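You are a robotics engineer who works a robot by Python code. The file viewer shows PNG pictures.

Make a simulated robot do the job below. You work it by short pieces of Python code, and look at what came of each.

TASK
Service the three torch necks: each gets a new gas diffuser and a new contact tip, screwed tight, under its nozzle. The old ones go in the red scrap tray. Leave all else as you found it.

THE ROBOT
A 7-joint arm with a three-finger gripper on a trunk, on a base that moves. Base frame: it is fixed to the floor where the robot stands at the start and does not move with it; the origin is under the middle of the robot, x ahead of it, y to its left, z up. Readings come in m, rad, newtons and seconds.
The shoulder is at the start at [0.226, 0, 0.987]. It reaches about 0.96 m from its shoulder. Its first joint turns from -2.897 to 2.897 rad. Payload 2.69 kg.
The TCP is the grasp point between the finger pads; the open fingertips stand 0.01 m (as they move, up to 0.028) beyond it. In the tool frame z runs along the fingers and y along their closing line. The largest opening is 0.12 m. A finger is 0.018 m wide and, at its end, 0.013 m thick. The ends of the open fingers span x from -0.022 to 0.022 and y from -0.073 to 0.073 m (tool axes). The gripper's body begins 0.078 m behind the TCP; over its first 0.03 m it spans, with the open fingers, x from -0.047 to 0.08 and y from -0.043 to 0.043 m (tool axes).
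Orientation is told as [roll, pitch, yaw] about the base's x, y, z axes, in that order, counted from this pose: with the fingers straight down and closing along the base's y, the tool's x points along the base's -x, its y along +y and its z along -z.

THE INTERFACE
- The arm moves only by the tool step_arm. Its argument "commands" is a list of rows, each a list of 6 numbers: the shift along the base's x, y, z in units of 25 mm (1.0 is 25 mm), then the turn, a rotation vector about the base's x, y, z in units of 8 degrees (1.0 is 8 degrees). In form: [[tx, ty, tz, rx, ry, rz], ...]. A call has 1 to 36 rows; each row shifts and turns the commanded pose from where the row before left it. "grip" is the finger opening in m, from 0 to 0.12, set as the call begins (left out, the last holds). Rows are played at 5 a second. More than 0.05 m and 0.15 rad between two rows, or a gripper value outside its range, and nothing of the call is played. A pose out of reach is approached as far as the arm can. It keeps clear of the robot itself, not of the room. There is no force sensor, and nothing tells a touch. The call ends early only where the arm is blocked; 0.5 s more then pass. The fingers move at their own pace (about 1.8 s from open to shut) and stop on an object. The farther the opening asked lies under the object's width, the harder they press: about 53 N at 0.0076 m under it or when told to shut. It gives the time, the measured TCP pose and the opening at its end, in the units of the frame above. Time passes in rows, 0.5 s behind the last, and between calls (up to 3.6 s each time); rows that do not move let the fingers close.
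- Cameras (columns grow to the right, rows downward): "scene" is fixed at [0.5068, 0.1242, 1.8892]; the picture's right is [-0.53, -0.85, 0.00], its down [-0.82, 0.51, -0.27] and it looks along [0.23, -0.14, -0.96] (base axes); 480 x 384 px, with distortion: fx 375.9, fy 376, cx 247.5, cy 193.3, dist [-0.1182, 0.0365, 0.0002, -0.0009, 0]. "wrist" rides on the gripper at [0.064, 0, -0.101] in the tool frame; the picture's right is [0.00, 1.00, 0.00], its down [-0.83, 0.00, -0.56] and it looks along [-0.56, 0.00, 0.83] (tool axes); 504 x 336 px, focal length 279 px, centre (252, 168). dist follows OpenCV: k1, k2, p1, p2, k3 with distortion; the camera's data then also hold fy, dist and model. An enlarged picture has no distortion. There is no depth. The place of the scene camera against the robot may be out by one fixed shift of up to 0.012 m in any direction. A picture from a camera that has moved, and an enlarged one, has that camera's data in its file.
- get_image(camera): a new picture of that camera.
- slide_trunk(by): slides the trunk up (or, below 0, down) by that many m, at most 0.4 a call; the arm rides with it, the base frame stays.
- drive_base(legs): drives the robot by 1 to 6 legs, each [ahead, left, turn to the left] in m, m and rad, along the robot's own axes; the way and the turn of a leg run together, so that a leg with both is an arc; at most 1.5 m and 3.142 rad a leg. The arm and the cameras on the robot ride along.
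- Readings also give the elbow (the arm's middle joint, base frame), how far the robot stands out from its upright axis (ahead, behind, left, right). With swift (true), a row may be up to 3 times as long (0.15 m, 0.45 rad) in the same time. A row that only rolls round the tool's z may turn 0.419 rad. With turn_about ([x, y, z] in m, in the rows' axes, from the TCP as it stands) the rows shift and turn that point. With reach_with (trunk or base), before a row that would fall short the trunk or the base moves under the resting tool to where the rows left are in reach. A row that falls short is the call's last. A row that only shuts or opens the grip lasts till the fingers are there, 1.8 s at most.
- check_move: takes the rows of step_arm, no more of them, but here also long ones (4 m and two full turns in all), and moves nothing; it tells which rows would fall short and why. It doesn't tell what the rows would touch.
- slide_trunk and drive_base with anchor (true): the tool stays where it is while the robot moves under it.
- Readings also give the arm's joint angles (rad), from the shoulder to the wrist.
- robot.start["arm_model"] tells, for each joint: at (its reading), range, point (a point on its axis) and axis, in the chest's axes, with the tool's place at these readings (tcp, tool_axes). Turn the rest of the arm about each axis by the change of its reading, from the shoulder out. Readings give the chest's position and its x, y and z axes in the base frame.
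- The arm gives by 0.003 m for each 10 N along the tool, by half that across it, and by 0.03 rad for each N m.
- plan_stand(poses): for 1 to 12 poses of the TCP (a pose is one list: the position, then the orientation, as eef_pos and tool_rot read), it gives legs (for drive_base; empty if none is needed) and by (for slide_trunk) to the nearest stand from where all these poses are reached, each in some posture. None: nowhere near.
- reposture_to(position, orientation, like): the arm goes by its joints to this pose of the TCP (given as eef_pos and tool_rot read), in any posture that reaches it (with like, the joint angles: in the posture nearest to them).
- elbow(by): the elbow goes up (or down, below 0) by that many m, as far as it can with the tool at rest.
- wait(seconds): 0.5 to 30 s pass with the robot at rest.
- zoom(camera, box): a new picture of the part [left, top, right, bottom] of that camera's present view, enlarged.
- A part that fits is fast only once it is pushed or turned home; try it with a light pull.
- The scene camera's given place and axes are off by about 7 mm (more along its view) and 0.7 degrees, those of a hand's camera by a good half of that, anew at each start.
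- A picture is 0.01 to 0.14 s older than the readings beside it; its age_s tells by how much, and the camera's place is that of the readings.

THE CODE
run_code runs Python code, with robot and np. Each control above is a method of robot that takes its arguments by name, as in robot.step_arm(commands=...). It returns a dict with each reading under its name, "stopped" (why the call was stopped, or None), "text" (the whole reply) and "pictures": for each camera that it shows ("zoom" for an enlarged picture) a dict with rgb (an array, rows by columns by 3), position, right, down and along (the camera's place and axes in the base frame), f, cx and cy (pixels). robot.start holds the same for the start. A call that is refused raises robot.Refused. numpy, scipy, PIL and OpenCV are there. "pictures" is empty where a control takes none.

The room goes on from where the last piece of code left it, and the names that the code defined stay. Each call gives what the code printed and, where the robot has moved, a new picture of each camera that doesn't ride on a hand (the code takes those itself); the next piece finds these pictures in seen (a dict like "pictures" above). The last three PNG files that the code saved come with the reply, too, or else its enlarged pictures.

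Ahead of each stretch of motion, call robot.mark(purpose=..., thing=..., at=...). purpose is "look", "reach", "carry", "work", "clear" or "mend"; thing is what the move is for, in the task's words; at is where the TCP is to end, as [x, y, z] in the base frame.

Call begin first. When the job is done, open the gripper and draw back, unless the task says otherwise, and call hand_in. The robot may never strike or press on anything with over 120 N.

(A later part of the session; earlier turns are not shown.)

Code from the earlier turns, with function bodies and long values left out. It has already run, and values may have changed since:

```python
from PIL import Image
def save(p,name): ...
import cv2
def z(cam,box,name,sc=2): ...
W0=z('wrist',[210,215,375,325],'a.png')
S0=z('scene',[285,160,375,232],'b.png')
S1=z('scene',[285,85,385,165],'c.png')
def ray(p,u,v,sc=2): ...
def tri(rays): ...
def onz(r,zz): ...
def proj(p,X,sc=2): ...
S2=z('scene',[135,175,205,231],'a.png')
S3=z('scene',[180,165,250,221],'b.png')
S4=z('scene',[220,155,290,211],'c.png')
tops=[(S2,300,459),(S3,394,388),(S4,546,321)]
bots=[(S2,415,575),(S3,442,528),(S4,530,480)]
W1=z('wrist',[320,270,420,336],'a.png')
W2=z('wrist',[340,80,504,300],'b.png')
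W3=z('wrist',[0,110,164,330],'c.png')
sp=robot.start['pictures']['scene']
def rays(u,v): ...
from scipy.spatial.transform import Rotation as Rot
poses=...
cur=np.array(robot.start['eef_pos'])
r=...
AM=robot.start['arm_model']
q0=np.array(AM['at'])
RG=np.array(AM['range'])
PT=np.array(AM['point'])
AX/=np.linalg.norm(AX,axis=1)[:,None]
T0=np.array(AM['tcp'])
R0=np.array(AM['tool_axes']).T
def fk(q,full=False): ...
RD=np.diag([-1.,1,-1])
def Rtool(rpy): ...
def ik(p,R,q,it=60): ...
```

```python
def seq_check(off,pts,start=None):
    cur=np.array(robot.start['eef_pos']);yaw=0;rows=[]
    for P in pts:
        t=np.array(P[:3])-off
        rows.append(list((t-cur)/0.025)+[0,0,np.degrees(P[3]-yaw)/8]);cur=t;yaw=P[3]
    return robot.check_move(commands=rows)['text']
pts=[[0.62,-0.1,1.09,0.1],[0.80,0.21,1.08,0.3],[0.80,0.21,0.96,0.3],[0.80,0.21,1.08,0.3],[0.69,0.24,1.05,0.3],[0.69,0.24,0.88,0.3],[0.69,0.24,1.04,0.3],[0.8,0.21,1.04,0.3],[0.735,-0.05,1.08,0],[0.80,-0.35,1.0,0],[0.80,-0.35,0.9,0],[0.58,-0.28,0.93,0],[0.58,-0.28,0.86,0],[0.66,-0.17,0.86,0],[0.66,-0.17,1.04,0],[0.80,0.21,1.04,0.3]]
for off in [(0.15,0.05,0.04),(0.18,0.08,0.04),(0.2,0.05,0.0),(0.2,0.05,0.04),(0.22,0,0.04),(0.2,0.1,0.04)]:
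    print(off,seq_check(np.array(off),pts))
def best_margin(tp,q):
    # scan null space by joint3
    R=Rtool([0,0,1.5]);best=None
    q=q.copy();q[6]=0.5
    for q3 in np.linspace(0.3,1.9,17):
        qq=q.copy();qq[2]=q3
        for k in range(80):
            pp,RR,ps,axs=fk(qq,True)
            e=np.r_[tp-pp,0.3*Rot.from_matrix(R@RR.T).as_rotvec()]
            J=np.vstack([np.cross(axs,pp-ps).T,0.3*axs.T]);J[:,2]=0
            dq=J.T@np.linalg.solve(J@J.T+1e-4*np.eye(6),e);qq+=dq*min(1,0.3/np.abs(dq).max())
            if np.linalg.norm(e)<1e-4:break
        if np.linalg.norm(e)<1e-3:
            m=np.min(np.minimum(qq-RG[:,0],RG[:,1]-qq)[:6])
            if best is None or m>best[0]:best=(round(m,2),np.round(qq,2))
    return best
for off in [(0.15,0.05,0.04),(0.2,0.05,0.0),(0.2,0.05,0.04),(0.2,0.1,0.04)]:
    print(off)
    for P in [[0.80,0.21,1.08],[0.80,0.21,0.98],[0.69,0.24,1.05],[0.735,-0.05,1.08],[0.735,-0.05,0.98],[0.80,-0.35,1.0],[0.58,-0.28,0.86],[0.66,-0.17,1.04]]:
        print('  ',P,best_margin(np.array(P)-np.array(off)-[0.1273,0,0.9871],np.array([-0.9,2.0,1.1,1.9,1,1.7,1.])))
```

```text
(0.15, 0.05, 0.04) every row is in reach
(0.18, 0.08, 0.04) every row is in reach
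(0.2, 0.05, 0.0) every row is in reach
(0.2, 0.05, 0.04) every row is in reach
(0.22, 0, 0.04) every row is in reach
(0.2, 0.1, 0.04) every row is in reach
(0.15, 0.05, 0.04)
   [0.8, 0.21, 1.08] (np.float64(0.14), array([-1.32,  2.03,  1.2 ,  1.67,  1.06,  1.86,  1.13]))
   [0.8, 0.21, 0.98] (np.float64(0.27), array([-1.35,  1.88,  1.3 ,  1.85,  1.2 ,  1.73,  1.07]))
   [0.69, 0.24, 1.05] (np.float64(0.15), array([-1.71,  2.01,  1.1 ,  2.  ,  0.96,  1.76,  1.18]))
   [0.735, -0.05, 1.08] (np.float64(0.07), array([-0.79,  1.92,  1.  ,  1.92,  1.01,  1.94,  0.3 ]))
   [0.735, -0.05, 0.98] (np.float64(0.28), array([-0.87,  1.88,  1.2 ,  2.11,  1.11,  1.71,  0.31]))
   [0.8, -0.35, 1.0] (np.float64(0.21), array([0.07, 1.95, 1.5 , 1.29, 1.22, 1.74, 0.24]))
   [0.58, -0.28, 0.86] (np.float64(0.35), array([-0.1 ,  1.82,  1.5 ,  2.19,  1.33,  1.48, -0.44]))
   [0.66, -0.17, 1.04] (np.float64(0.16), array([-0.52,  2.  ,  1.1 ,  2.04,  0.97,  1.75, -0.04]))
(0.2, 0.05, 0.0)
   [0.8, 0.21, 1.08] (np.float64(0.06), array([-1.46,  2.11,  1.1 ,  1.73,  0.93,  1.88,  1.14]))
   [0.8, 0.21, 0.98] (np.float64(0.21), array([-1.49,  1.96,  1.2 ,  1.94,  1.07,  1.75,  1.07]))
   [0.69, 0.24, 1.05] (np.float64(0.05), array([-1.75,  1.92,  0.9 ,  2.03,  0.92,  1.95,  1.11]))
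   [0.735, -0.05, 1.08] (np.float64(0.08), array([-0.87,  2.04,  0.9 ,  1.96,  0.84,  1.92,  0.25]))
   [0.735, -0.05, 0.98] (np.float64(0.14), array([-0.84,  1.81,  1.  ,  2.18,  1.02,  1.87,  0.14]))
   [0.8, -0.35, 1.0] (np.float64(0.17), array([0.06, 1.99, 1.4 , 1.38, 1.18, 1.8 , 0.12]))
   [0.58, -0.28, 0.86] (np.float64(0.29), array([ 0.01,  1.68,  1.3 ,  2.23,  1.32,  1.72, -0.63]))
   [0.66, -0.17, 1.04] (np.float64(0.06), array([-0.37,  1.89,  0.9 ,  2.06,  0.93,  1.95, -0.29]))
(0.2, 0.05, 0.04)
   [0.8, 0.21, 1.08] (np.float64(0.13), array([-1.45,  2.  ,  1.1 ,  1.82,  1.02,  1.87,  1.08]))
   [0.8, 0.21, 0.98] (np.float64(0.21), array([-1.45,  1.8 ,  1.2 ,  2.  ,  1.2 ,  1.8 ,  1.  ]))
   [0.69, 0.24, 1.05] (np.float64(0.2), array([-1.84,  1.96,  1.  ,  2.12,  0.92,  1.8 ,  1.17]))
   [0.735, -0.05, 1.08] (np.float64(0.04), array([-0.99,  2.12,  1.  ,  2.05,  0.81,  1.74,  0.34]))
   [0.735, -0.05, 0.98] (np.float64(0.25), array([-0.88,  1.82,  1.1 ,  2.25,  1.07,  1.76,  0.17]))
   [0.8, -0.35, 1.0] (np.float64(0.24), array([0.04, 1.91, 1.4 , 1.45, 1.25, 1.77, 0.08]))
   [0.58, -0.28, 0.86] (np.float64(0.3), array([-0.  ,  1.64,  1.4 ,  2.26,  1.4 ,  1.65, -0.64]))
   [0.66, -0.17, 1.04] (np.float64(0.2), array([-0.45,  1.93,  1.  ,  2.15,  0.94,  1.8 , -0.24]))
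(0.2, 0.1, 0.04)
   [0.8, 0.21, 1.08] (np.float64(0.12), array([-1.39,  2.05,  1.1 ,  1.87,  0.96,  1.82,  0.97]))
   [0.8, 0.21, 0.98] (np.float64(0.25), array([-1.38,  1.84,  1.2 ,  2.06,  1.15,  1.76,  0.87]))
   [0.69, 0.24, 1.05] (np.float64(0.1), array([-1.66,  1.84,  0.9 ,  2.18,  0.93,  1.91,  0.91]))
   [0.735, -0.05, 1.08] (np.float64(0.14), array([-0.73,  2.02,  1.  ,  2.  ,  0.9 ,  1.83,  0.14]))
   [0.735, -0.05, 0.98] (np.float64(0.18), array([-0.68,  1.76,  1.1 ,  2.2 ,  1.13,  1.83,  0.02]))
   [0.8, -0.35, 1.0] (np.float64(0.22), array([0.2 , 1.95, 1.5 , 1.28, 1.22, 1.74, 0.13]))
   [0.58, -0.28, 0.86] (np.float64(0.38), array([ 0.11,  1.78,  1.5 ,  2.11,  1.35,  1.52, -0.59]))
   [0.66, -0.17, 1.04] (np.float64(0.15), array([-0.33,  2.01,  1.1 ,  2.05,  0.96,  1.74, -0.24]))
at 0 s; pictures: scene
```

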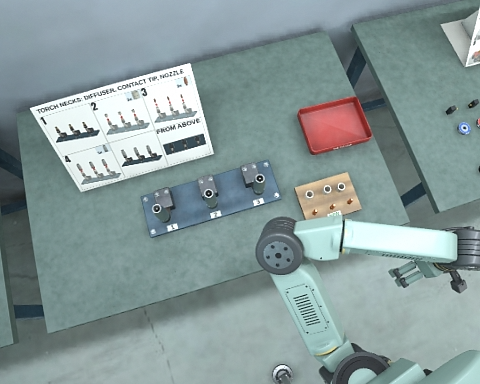

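```python
LAST=dict(robot.start)
def show(r):
    global LAST
    LAST=r
    print('t',r['t'],'pos',r['eef_pos'],'rot',r['tool_rot'],'grip',r['grip_width'],'q',r['joint angles'],'stopped',r['stopped'])
robot.mark(purpose='reach',thing='nozzle of torch neck 1',at=[0.497,-0.24,1.026])
r=robot.slide_trunk(by=0.045);show(r)
r=robot.drive_base(legs=[[0.15,0.05,0]]);show(r);print(r['text'])
PICS={}
def wz(name,box=None,fn=None,sc=2):
    r=robot.get_image(camera='wrist') if box is None else robot.zoom(camera='wrist',box=[float(b) for b in box])
    p=dict(r['pictures']['wrist' if box is None else 'zoom'])
    for k in ('eef_pos','tool_rot','grip_width','joint angles'):
        p[k]=r.get(k,LAST[k])
    PICS[name]=p
    if fn:
        im=Image.fromarray(p['rgb']); im=im.resize((im.width*sc,im.height*sc),Image.BICUBIC); im.save(fn)
    return p
p=wz('v1',None,'a.png');print({k:v for k,v in p.items() if k!='rgb'})
```

```text
t 1.1 pos [0.3486, -0.2906, 1.0251] rot [0.002, 0.0, 0.001] grip 0.1203 q [-0.084, 1.962, 1.042, 2.196, 0.941, 1.726, 0.871] stopped None
t 2.8 pos [0.4945, -0.2403, 1.0254] rot [0.001, 0.001, 0.003] grip 0.1203 q [-0.084, 1.963, 1.042, 2.196, 0.939, 1.726, 0.871] stopped None
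t: 2.8
eef_pos: [0.4945, -0.2403, 1.0254]
tool_rot: [0.001, 0.001, 0.003]
grip_width: 0.1203
joint angles: [-0.084, 1.963, 1.042, 2.196, 0.939, 1.726, 0.871]
elbow: [0.6962, 0.0467, 1.1864]
trunk travel left (down, up): [-0.608, 0.005]
robot x, y, heading: [0.1467, 0.0491, 0.008]
stands out: [0.632, 0.306, 0.306, 0.373]
chest position: [0.2718, 0.0498, 1.0305]
chest axes: [[1.0, 0.0041, -0.0004], [-0.0041, 1.0, -0.0001], [0.0004, 0.0001, 1.0]]
{'position': array([ 0.4318, -0.2411,  1.1288]), 'right': array([-0.0089,  1.    , -0.0011]), 'down': array([0.8309, 0.008 , 0.5564]), 'along': array([ 0.5563,  0.0041, -0.8309]), 'f': 279.4, 'cx': 252.0, 'cy': 168.0, 'age_s': 0.04, 'eef_pos': [0.4945, -0.2403, 1.0254], 'tool_rot': [0.001, 0.001, 0.003], 'grip_width': 0.1203, 'joint angles': [-0.084, 1.963, 1.042, 2.196, 0.939, 1.726, 0.871]}
at 3 s; pictures: scene, a.png
```

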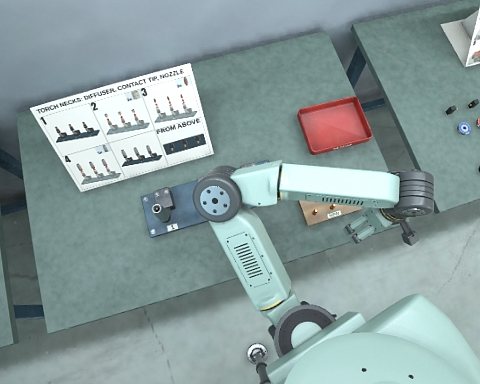

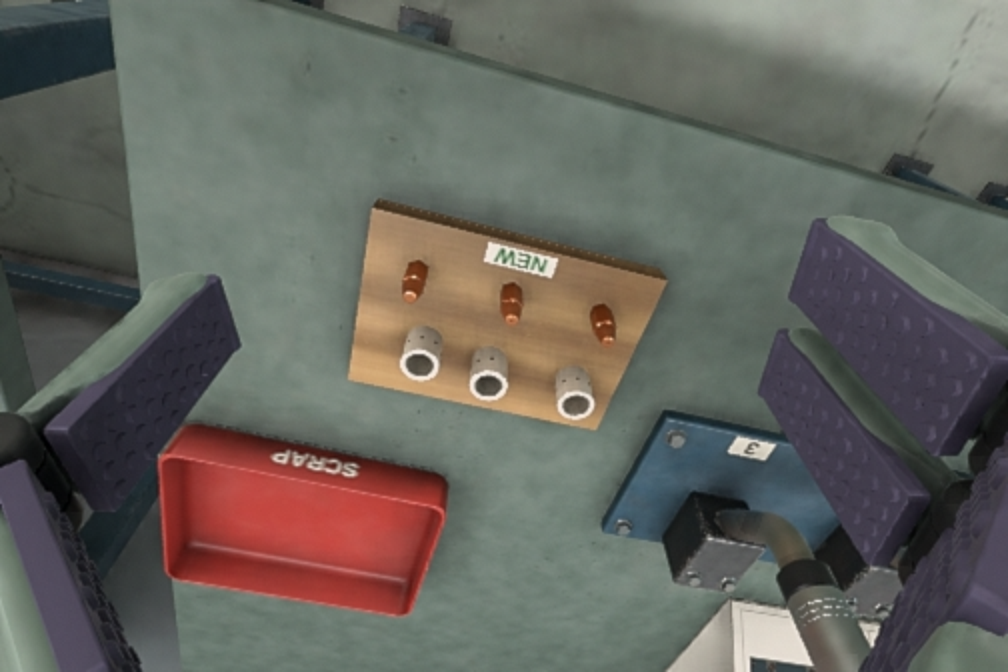

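```python
PICS['W0']=W0;PICS['W1']=W1
wz('v1b',[170,95,350,215],'a.png');wz('v1n',[290,196,500,336],'b.png');wz('v1t',[60,190,255,320],'c.png')
print(PICS['v1b']['position'],PICS['v1n']['position'])
```

```text
[ 0.4318 -0.2411  1.1288] [ 0.4318 -0.2411  1.1288]
at 3 s; pictures: a.png, b.png, c.png
```

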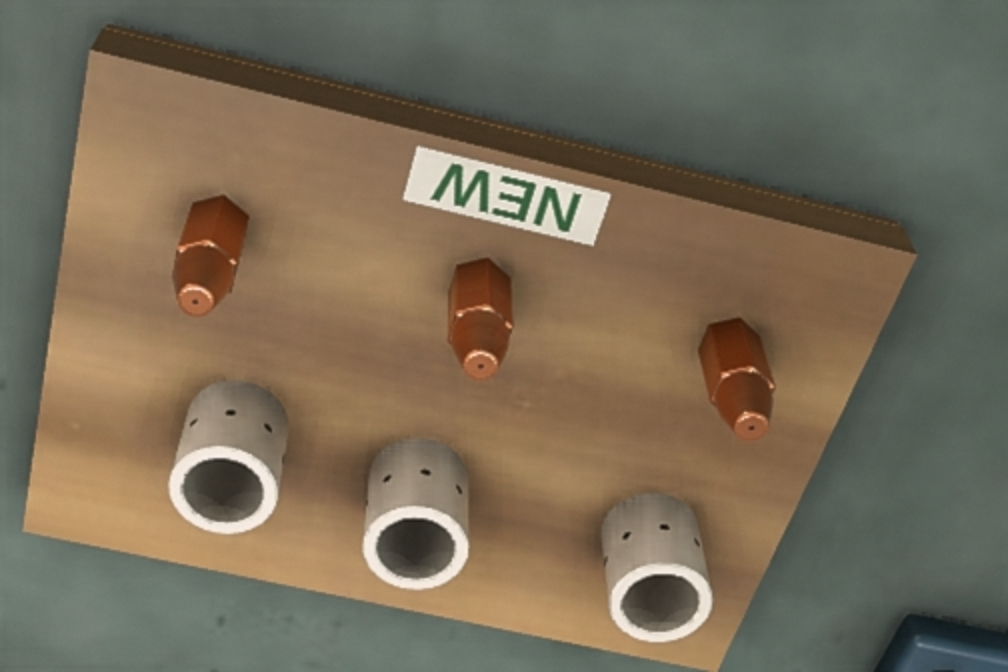

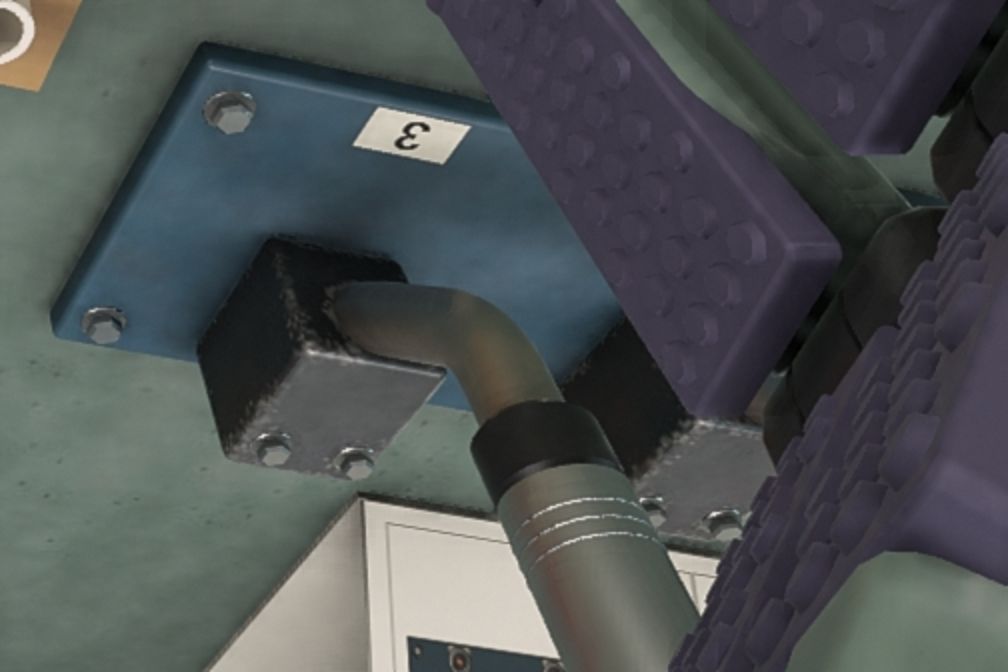

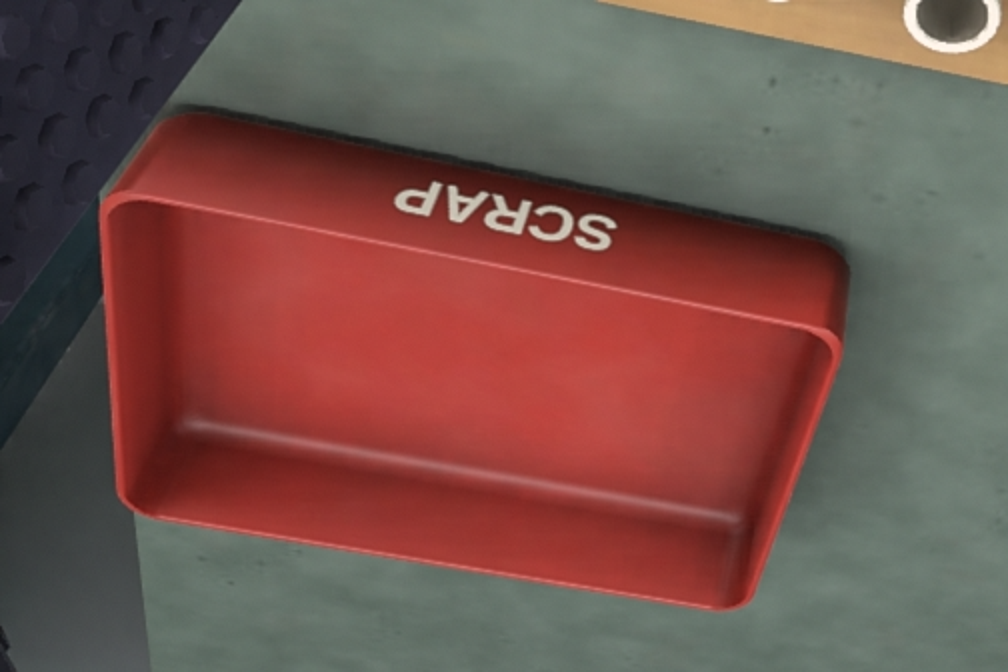

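```python
v1b=PICS['v1b'];v1n=PICS['v1n']
obs={'dA':[(W0,267,476),(v1b,223,490)],'dB':[(W0,446,517),(v1b,416,547)],'dC':[(W0,679,555),(v1b,660,602)],
'tA':[(W0,265,361),(v1b,195,301)],'tB':[(W0,531,404),(v1b,481,366)],'tC':[(W0,785,446),(v1b,751,427)],
'c1':[(W0,159,108),(v1b,90,49)],'c2':[(W0,49,451),(v1b,23,531)],'c4':[(W0,935,251),(v1b,917,254)],
'b3f':[(W1,432,419),(v1n,232,120)],'l3a':[(W1,707,381),(v1n,377,108)],'l3b':[(W1,881,408),(v1n,471,125)],'l3c':[(W1,827,463),(v1n,444,165)],'l3d':[(W1,655,436),(v1n,352,147)]}
PT3={}
for k,o in obs.items():
    x,e=tri([ray(*a) for a in o]);PT3[k]=x;print(k,x,np.round(e,4))
sobs={'dA':(S0,597,283),'dB':(S0,449,311),'dC':(S0,260,365),'tA':(S0,708,421),'tB':(S0,519,478),'tC':(S0,329,537),'c1':(S0,815,519),'c2':(S0,660,131),
'b3f':(S4,774,545),'l3a':(S4,604,657),'l3b':(S4,469,695),'l3c':(S4,448,627),'l3d':(S4,582,588)}
for k,o in sobs.items(): print(k,PT3[k]-onz(ray(*o),PT3[k][2]))
```

```text
dA [ 0.6281 -0.2888  0.8663] [0.0004 0.0004]
dB [ 0.6427 -0.2487  0.8668] [0.0002 0.0002]
dC [ 0.6573 -0.195   0.867 ] [0.0005 0.0005]
tA [ 0.5792 -0.2896  0.8724] [0.0004 0.0004]
tB [ 0.5932 -0.2354  0.8723] [0.0005 0.0005]
tC [ 0.6067 -0.1814  0.8727] [0.0006 0.0006]
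c1 [ 0.5423 -0.3113  0.8398] [0.0004 0.0004]
c2 [ 0.6602 -0.3411  0.84  ] [0.0006 0.0006]
c4 [ 0.585  -0.1444  0.8404] [0.0006 0.0006]
b3f [ 0.7101 -0.1176  0.8444] [0.0004 0.0004]
l3a [ 0.7118 -0.0719  0.8373] [0.0008 0.0008]
l3b [ 0.7176 -0.0429  0.8382] [0.0006 0.0006]
l3c [ 0.7355 -0.0457  0.8373] [0.0007 0.0007]
l3d [ 0.7284 -0.0754  0.8369] [0.0008 0.0008]
dA [ 0.0012 -0.0225  0.    ]
dB [ 0.0011 -0.0214 -0.    ]
dC [ 0.0014 -0.02   -0.    ]
tA [ 0.0001 -0.0228  0.    ]
tB [ 0.0003 -0.0208  0.    ]
tC [ 0.0005 -0.0192 -0.    ]
c1 [-0.0012 -0.0234  0.    ]
c2 [ 0.003  -0.0235  0.    ]
b3f [ 0.0016 -0.0188  0.    ]
l3a [ 0.0035 -0.0154  0.    ]
l3b [ 0.0016 -0.0151  0.    ]
l3c [ 0.0045 -0.0137 -0.    ]
l3d [ 0.005  -0.0147  0.    ]
at 3 s; pictures: none, as the robot has not moved
```

```python
from scipy.optimize import least_squares
def sc_cam(p,x):
    R=Rot.from_rotvec(x[3:]).as_matrix();q=dict(p);q['position']=p['position']+x[:3]
    for k in('right','down','along'):q[k]=R@p[k]
    return q
def res(x):
    o=[(proj(sc_cam(a[0],x),PT3[k])-np.array(a[1:]))/(2*a[0]['f'])*1.05/0.001 for k,a in sobs.items()]
    return np.r_[np.concatenate(o),x[:3]/0.012,x[3:]/0.012]
xs=least_squares(res,np.zeros(6)).x;print(xs,np.round(res(xs),1))
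for zz in (0.98,1.0,1.02):
    P=[onz(ray(sc_cam(t[0],xs),*t[1:]),zz) for t in tops];print(zz,P)
    n=P[2]
    print('  ',[(h,np.round(proj(v1n,[n[0],n[1],h]))) for h in (0.89,0.9,0.91,0.92,0.93,0.95)])
```

```text
[-0.0056 -0.0039  0.0278 -0.0068 -0.0021  0.0028] [ 0.1  0.2  0.5  0.3  0.7  0.1  0.1 -0.2 -0.2 -0.1 -0.  -0.1  0.2  0.  -0.6 -0.2  2.2  0.3 -0.6 -0.4  0.9  1.  -1.5 -0.2 -1.7 -0.8 -0.5 -0.3  2.3 -0.6 -0.2
  0.2]
0.98 [array([0.8149, 0.1974, 0.98  ]), array([0.7802, 0.0623, 0.98  ]), array([ 0.7454, -0.0728,  0.98  ])]
   [(0.89, array([413., 329.])), (0.9, array([427., 360.])), (0.91, array([441., 393.])), (0.92, array([456., 427.])), (0.93, array([471., 462.])), (0.95, array([505., 539.]))]
1.0 [array([0.8082, 0.1957, 1.    ]), array([0.7743, 0.0635, 1.    ]), array([ 0.7402, -0.0687,  1.    ])]
   [(0.89, array([433., 317.])), (0.9, array([447., 348.])), (0.91, array([462., 381.])), (0.92, array([477., 415.])), (0.93, array([493., 450.])), (0.95, array([528., 527.]))]
1.02 [array([0.8015, 0.1941, 1.02  ]), array([0.7683, 0.0648, 1.02  ]), array([ 0.735 , -0.0646,  1.02  ])]
   [(0.89, array([453., 305.])), (0.9, array([468., 336.])), (0.91, array([483., 369.])), (0.92, array([499., 403.])), (0.93, array([516., 438.])), (0.95, array([552., 515.]))]
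at 3 s; pictures: none, as the robot has not moved
```

```python
CMD={'p':np.array([0.4955,-0.2403,1.0257]),'yaw':0.004}
def make_rows(wps,v=0.04,acc=0.015,blend=0.04,wmax=0.14,vend=None):
    # wps: list of [x,y,z,yaw]; rounded corners, eased speed
    P=[np.r_[CMD['p'],CMD['yaw']]]+[np.array(w,float) for w in wps]
    pts=[P[0]]
    for i in range(1,len(P)-1):
        a,b,c=P[i-1],P[i],P[i+1]
        la=np.linalg.norm((b-a)[:3]);lc=np.linalg.norm((c-b)[:3])
        bl=blend[i-1] if hasattr(blend,'__len__') else blend
        ra=min(bl/max(la,1e-9),0.5);rc=min(bl/max(lc,1e-9),0.5)
        s=b+(a-b)*ra;e=b+(c-b)*rc
        for t in np.linspace(0,1,12): pts.append((1-t)**2*s+2*t*(1-t)*b+t*t*e)
    pts.append(P[-1]);pts=np.array(pts)
    d=np.diff(pts,axis=0);L=np.maximum(np.linalg.norm(d[:,:3],axis=1),np.abs(d[:,3])*v/wmax)
    S=np.r_[0,np.cumsum(L)];tot=S[-1]
    n=1
    while True:
        k=np.arange(n);sp=np.minimum(v,np.minimum(acc*(k+1),(vend or acc)+acc*(n-1-k)))
        if sp.sum()>=tot:break
        n+=1
    s=np.r_[0,np.cumsum(sp)]*tot/sp.sum()
    Q=np.stack([np.interp(s,S,pts[:,j]) for j in range(4)],1)
    D=np.diff(Q,axis=0)
    return [[float(x[0]/0.025),float(x[1]/0.025),float(x[2]/0.025),0.,0.,float(np.degrees(x[3])/8)] for x in D]
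LOG=[]
def play(rows,grip=None,quiet=False,**kw):
    out=None
    for i in range(0,len(rows),36):
        ch=rows[i:i+36];a=dict(commands=ch,**kw)
        if grip is not None and i==0:a['grip']=grip
        out=robot.step_arm(**a)
        s=np.array(ch).sum(0);CMD['p']=CMD['p']+s[:3]*0.025;CMD['yaw']+=np.radians(s[5]*8)
        LOG.append((CMD['p'].copy(),CMD['yaw'],out['eef_pos'],out['tool_rot'],out['joint angles'],out['grip_width']))
        if out['stopped']: print('STOPPED',out['text']);break
    global LAST;LAST=out
    if not quiet:
        dy=(out['tool_rot'][2]-CMD['yaw']+np.pi)%(2*np.pi)-np.pi
        print('t',out['t'],'cmd',CMD['p'],round(CMD['yaw'],3),'err mm',np.round((np.array(out['eef_pos'])-CMD['p'])*1000,1),'rp',out['tool_rot'][:2],'dyaw',round(dy,3),'grip',out['grip_width'],'q',out['joint angles'])
    return out
def go(wps,grip=None,check=True,**kw):
    rows=make_rows(wps,**kw)
    if check and len(rows)<=36:
        t=robot.check_move(commands=rows)['text']
        if 'every row' not in t: print('NOT MOVED:',t);return None
    return play(rows,grip)
print(robot.check_move(commands=make_rows([[0.62,0.0,1.09,0.1],[0.795,0.195,1.11,0.3]]))['text'])
robot.mark(purpose='reach',thing='nozzle of torch neck 1',at=[0.64,0.03,1.09])
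r=go([[0.64,0.03,1.09,0.15]],grip=0.08)
p=wz('v2',None,'a.png');print(r['text'])
```

```text
every row is in reach
t 5.6 cmd [0.64 0.03 1.09] 0.15 err mm [-1.2  1.2 -2. ] rp [-0.001, 0.002] dyaw -0.004 grip 0.0799 q [-1.171, 1.936, 0.808, 2.175, 0.794, 1.904, 1.709]
t: 5.6
eef_pos: [0.6388, 0.0312, 1.088]
tool_rot: [-0.001, 0.002, 0.146]
grip_width: 0.0799
joint angles: [-1.171, 1.936, 0.808, 2.175, 0.794, 1.904, 1.709]
elbow: [0.5211, 0.3438, 1.1815]
joints allow a turn about the tool's z of: [1.396, -0.349]
trunk travel left (down, up): [-0.608, 0.005]
robot x, y, heading: [0.1433, 0.0483, -0.0]
stands out: [0.542, 0.306, 0.356, 0.306]
chest position: [0.2716, 0.0495, 1.0312]
chest axes: [[1.0, 0.004, -0.0001], [-0.004, 1.0, 0.0], [0.0001, 0.0, 1.0]]
at 6 s; pictures: scene, a.png
```

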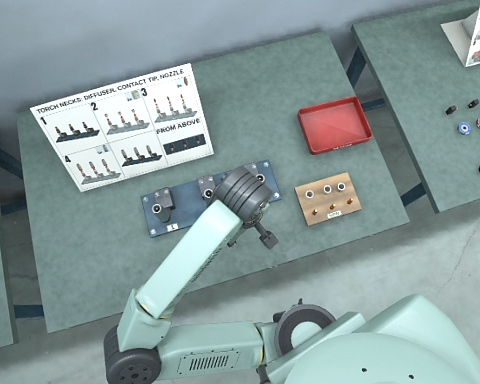

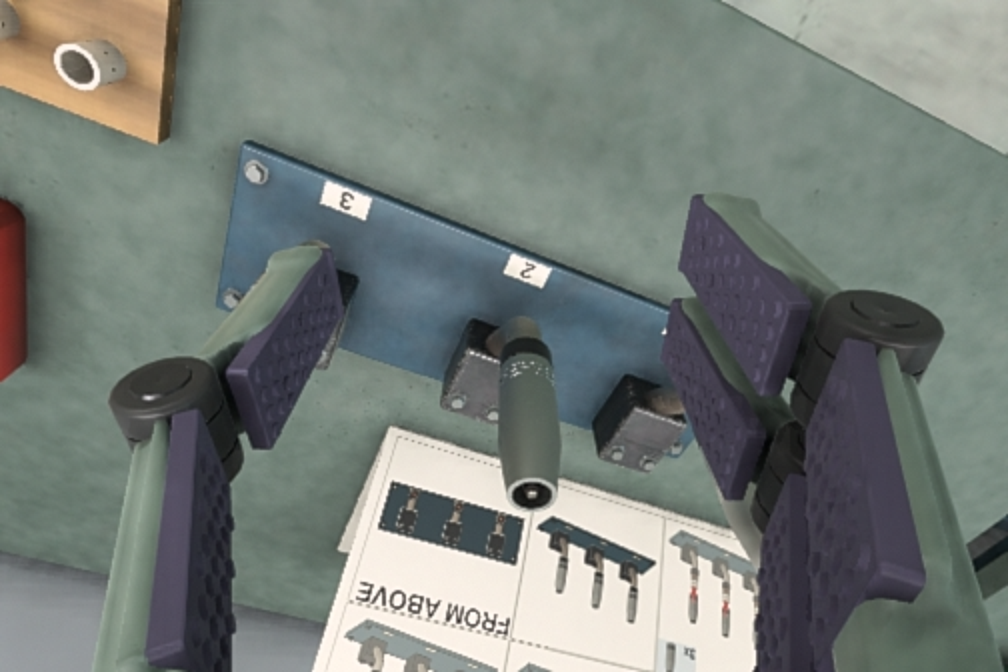

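```python
wz('v2n',[185,140,365,260],'a.png');wz('v2p',[90,60,300,200],'b.png');wz('v2d',[0,0,120,80],'c.png')
print(robot.check_move(commands=[[0,0,0,0,0,3]]*11)['text'])
print(robot.check_move(commands=[[0,0,0,0,0,-3]]*5)['text'])
```

```text
every row is in reach
would fall short: row 4, 5 (row 4: joint 6, 7 at its end (1 is at the shoulder); short by 0.001 m and 0.262 rad; another posture of the arm reaches the last pose; with reach_with the robot looks for a place from which the rows are in reach)
at 6 s; pictures: scene, a.png, b.png, c.png
```

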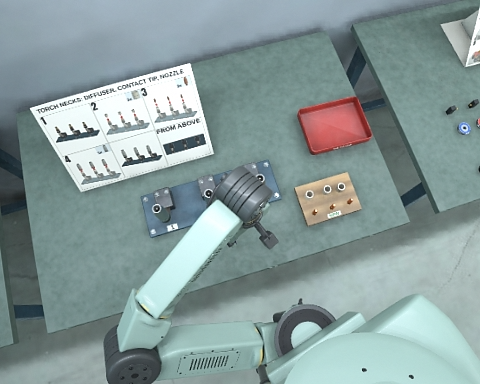

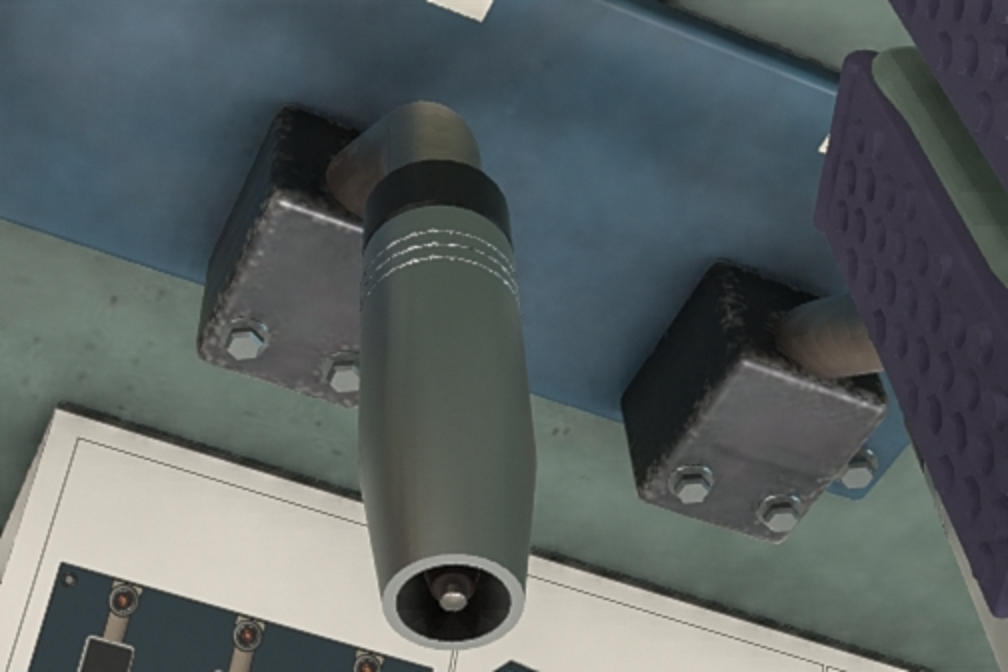

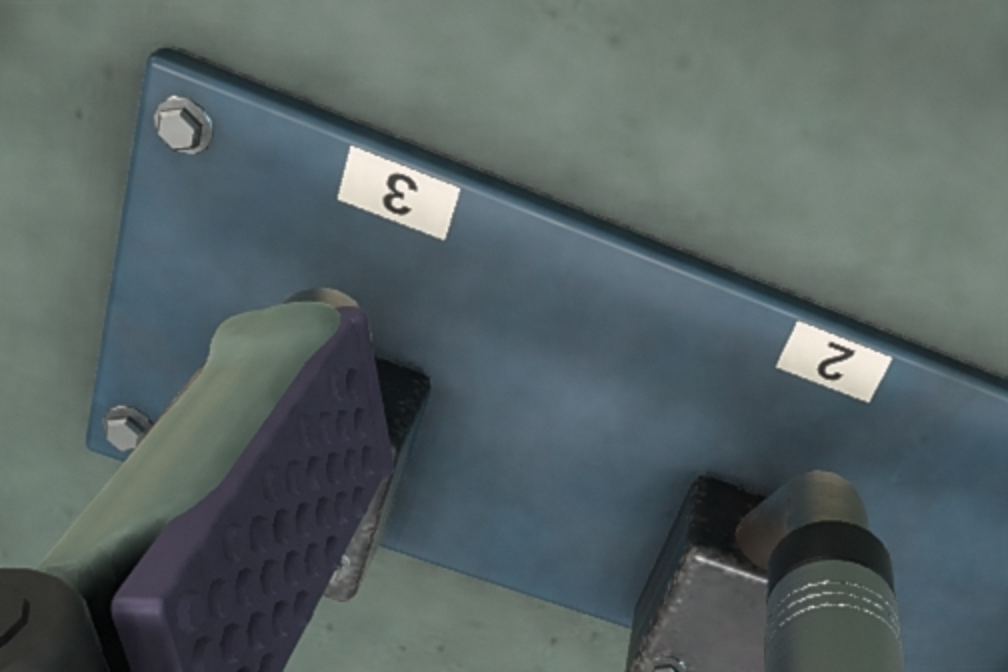

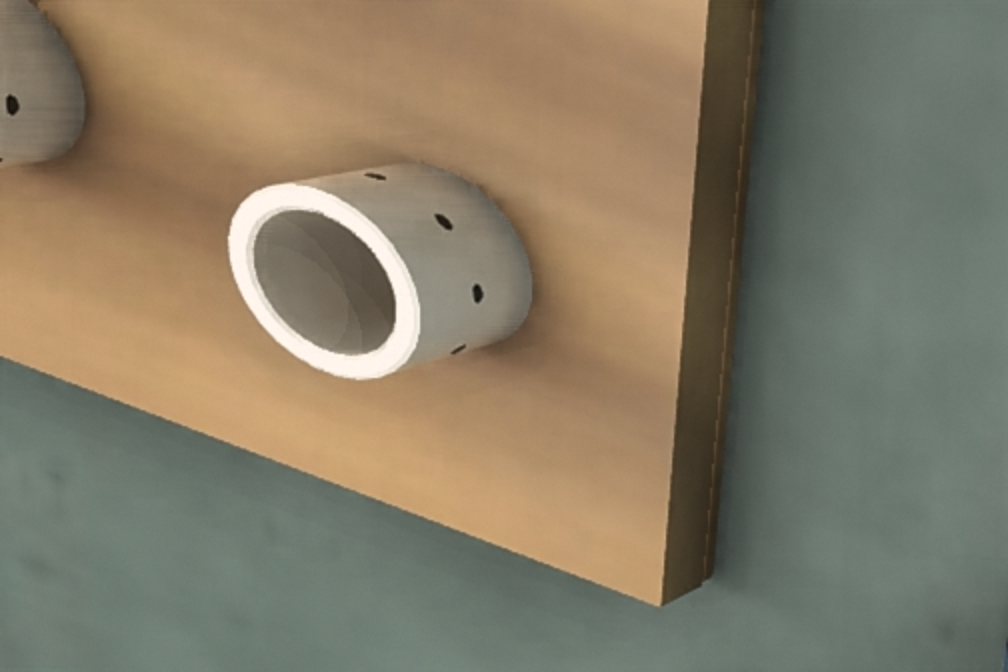

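```python
v2n,v2p,v2d=PICS['v2n'],PICS['v2p'],PICS['v2d']
obs['dC'].append((v2d,324,281));obs['b3f'].append((v2p,177,126))
obs['l3a'].append((v2p,351,147));obs['l3b'].append((v2p,460,187));obs['l3c'].append((v2p,445,239));obs['l3d'].append((v2p,338,200))
obs['b3r']=[(v1n,102,329),(v2p,122,430)]
obs['k2a']=[(v1n,651,516),(v2n,244,343)];obs['k2b']=[(v1n,724,528),(v2n,344,378)]
for k,o in obs.items():
    x,e=tri([ray(*a) for a in o]);PT3[k]=x;print(k,x,np.round(e,4))
sobs.update({'b3r':(S4,632,127),'k2a':(S3,417,188),'k2b':(S3,286,226)})
xs=least_squares(res,np.zeros(6)).x;print(xs,np.round(res(xs),1))
x,e=tri([ray(v2n,454,601),ray(sc_cam(S3,xs),394,388)]);print('n2 top',x,e)
N=[onz(ray(sc_cam(t[0],xs),*t[1:]),x[2]) for t in tops];print(N)
print('k1',tri([ray(v2n,692,488),ray(sc_cam(S2,xs),432,227)]),tri([ray(v2n,781,517),ray(sc_cam(S2,xs),302,265)]))
def circ(p,c,r,n=72):
    a=np.linspace(0,2*np.pi,n+1)
    return np.array([proj(p,[c[0]+r*np.cos(t),c[1]+r*np.sin(t),c[2]]) for t in a])
def overlay(p,circles,fn,pts=()):
    im=np.array(Image.fromarray(p['rgb']).resize((p['rgb'].shape[1]*2,p['rgb'].shape[0]*2),Image.BICUBIC))
    for c,r in circles:
        cv2.polylines(im,[np.round(circ(p,c,r)*16).astype(np.int32)],True,(0,255,0),1,cv2.LINE_AA,4)
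    for X in pts:
        cv2.drawMarker(im,tuple(int(round(a)) for a in proj(p,X)),(255,255,0),cv2.MARKER_CROSS,12,1)
    Image.fromarray(im).save(fn)
overlay(v2n,[(x,0.011),(x-[0,0,0.03],0.015),(x-[0,0,0.085],0.015),(x-[0,0,0.10],0.015)],'a.png')
overlay(v1n,[(N[2]-[0,0,0.085],0.015),(N[2]-[0,0,0.10],0.015)],'b.png')
```

```text
dA [ 0.6281 -0.2888  0.8663] [0.0004 0.0004]
dB [ 0.6427 -0.2487  0.8668] [0.0002 0.0002]
dC [ 0.6549 -0.1949  0.868 ] [0.0003 0.0015 0.0018]
tA [ 0.5792 -0.2896  0.8724] [0.0004 0.0004]
tB [ 0.5932 -0.2354  0.8723] [0.0005 0.0005]
tC [ 0.6067 -0.1814  0.8727] [0.0006 0.0006]
c1 [ 0.5423 -0.3113  0.8398] [0.0004 0.0004]
c2 [ 0.6602 -0.3411  0.84  ] [0.0006 0.0006]
c4 [ 0.585  -0.1444  0.8404] [0.0006 0.0006]
b3f [ 0.7073 -0.1178  0.8454] [0.0006 0.0018 0.0024]
l3a [ 0.7073 -0.0738  0.8401] [0.0004 0.0017 0.0014]
l3b [ 0.7137 -0.0447  0.8406] [0.0002 0.0014 0.0012]
l3c [ 0.7294 -0.0486  0.841 ] [0.0004 0.0019 0.0015]
l3d [ 0.7228 -0.0777  0.8403] [0.0004 0.0019 0.0016]
b3r [ 0.8037 -0.1431  0.8439] [0.0022 0.0022]
k2a [0.8359 0.0269 0.8892] [0.0015 0.0015]
k2b [0.8441 0.0536 0.8885] [0.0012 0.0012]
[ 0.0011 -0.0029  0.0083 -0.0142  0.0045  0.0066] [ 0.1 -0.6 -0.1 -0.6  0.7  0.8  0.4 -0.2 -0.7 -0.1 -1.3 -0.2  0.5  0.6 -0.4 -1.5  0.8  0.7 -0.6  0.2  0.   1.2 -0.4  0.6 -0.7  0.1  1.1  0.2  0.5 -0.   0.2
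 -1.2  0.1 -0.2  0.7 -1.2  0.4  0.5]
n2 top [0.7606 0.062  1.0293] [np.float64(0.00010502564434327385), np.float64(0.0001050256443433369)]
[array([0.7917, 0.1871, 1.0293]), array([0.7605, 0.0621, 1.0293]), array([ 0.7291, -0.0632,  1.0293])]
k1 (array([0.867 , 0.152 , 0.8893]), [np.float64(0.000294064240372763), np.float64(0.00029406424037276295)]) (array([0.8733, 0.1785, 0.8902]), [np.float64(0.00024276257093831487), np.float64(0.00024276257093816647)])
at 6 s; pictures: a.png, b.png
```

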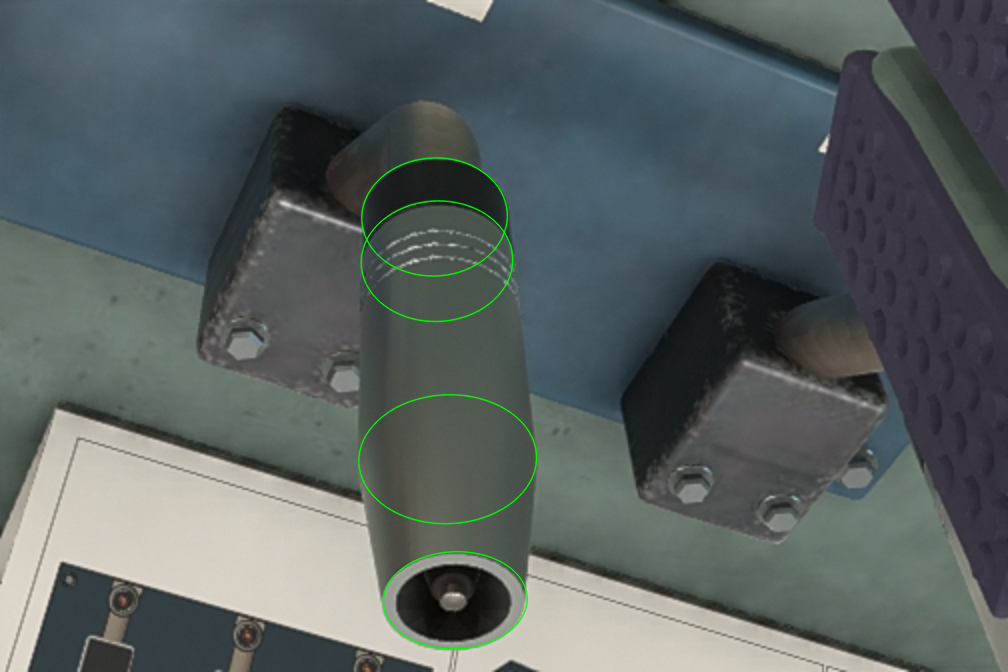

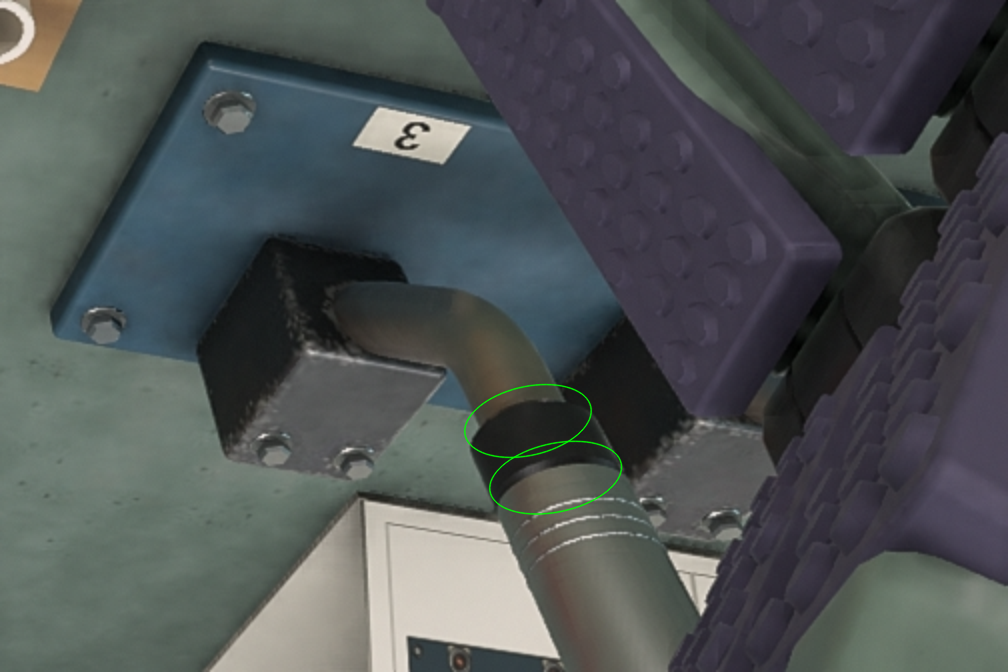

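```python
robot.mark(purpose='reach',thing='nozzle of torch neck 1',at=[0.792,0.187,1.07])
r=go([[0.775,0.170,1.09,0.28],[0.792,0.187,1.07,0.3]],grip=0.055)
p=wz('v3',None,'a.png');print(r['text'])
p=wz('v3n',[162,90,342,210],'b.png')
```

```text
t 7.7 cmd [0.792 0.187 1.07 ] 0.3 err mm [-1.3  0.1  0.2] rp [-0.001, 0.005] dyaw 0.003 grip 0.0547 q [-1.278, 1.962, 1.159, 1.733, 1.093, 1.88, 2.229]
t: 7.7
eef_pos: [0.7907, 0.1871, 1.0702]
tool_rot: [-0.001, 0.005, 0.303]
grip_width: 0.0547
joint angles: [-1.278, 1.962, 1.159, 1.733, 1.093, 1.88, 2.229]
elbow: [0.4956, 0.3541, 1.1801]
joints allow a turn about the tool's z of: [0.698, -0.524]
trunk travel left (down, up): [-0.608, 0.005]
robot x, y, heading: [0.1433, 0.0483, -0.0]
stands out: [0.697, 0.306, 0.378, 0.306]
chest position: [0.2726, 0.0505, 1.0299]
chest axes: [[1.0, 0.004, -0.0001], [-0.004, 1.0, 0.0], [0.0001, 0.0, 1.0]]
at 8 s; pictures: scene, a.png, b.png
```

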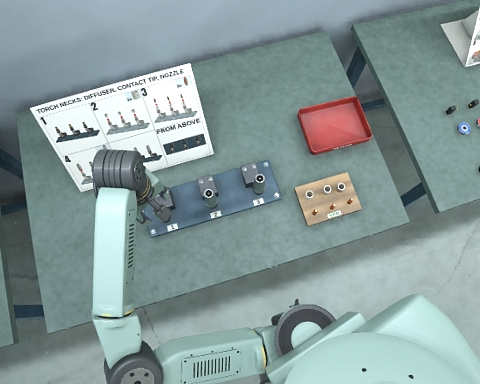

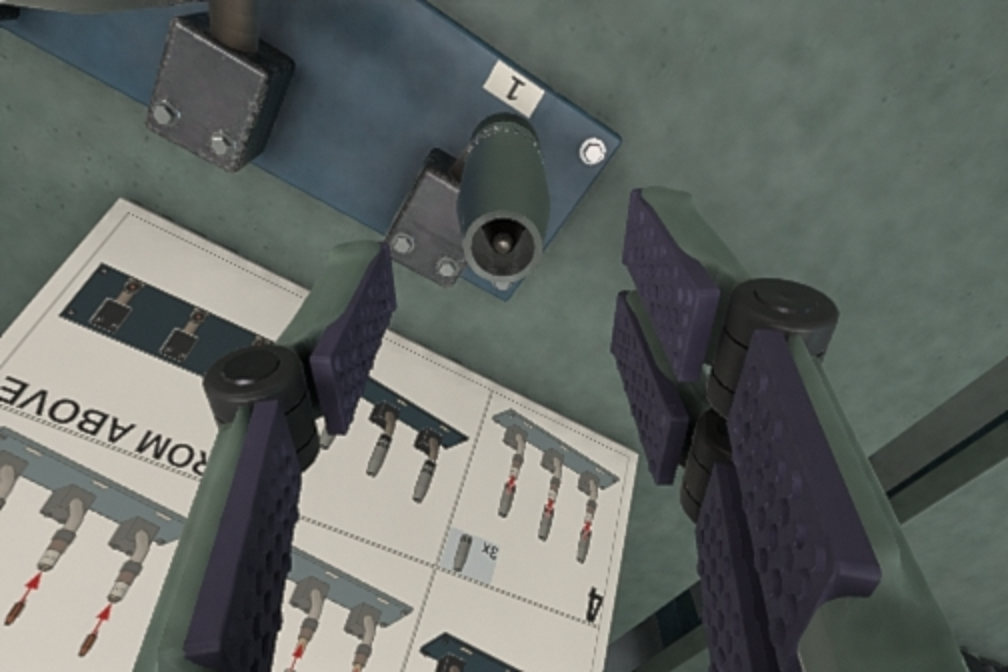

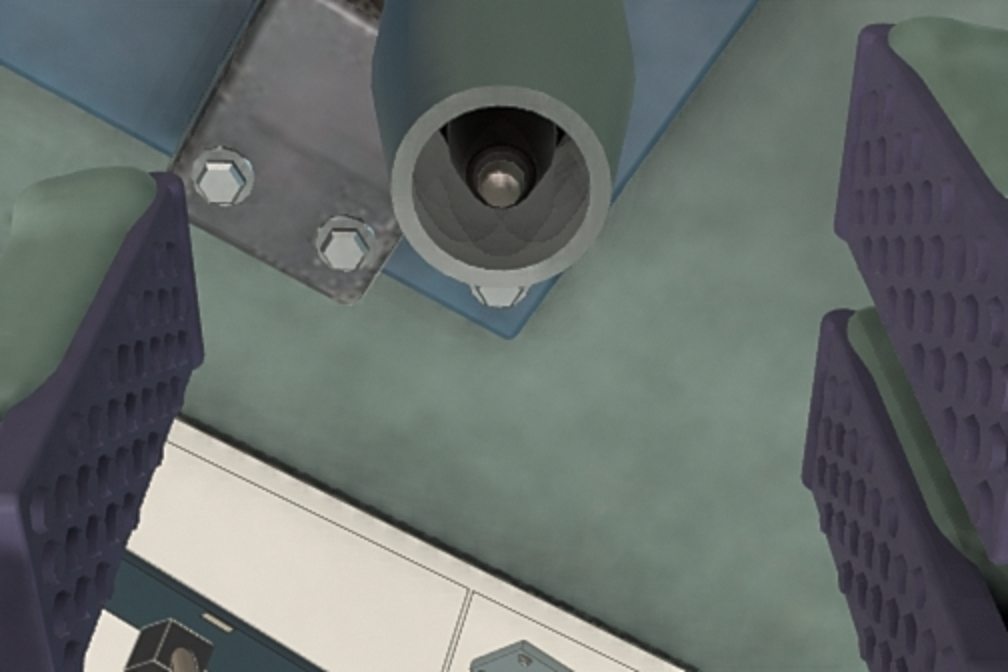

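```python
for k in ('eef_pos','tool_rot','grip_width','joint angles'):
    for w in (W0,W1,W2,W3): w[k]=robot.start[k]
def camR(p): 
    M=np.stack([p['right'],p['down'],p['along']],1);u,s,vt=np.linalg.svd(M);return u@vt
for p in (W0,v1b,v2n,PICS['v3']):
    Rt=Rtool(p['tool_rot']);print(Rt.T@(p['position']-p['eef_pos']),Rot.from_matrix(Rt.T@camR(p)).as_rotvec(),(Rt.T@camR(p))[:,0],(Rt.T@camR(p))[:,2])
wz('v3a',[190,20,340,120],'a.png');wz('v3b',[60,0,210,100],'b.png');wz('v3f',[140,80,410,260],'c.png')
```

```text
[ 0.0643 -0.0017 -0.1019] [-0.4605 -0.4616  1.5168] [0.0039 1.     0.0019] [-0.5555  0.0006  0.8315]
[ 0.0628 -0.0005 -0.1033] [-0.4623 -0.4628  1.5145] [0.0059 1.     0.0021] [-0.5572  0.0016  0.8304]
[ 0.0641 -0.0004 -0.1029] [-0.4631 -0.4585  1.5171] [ 0.0047  1.     -0.0016] [-0.5551  0.0039  0.8317]
[ 0.0632 -0.0005 -0.1027] [-0.4632 -0.4618  1.5172] [0.0037 1.     0.0002] [-0.557   0.0019  0.8305]
at 8 s; pictures: a.png, b.png, c.png
```

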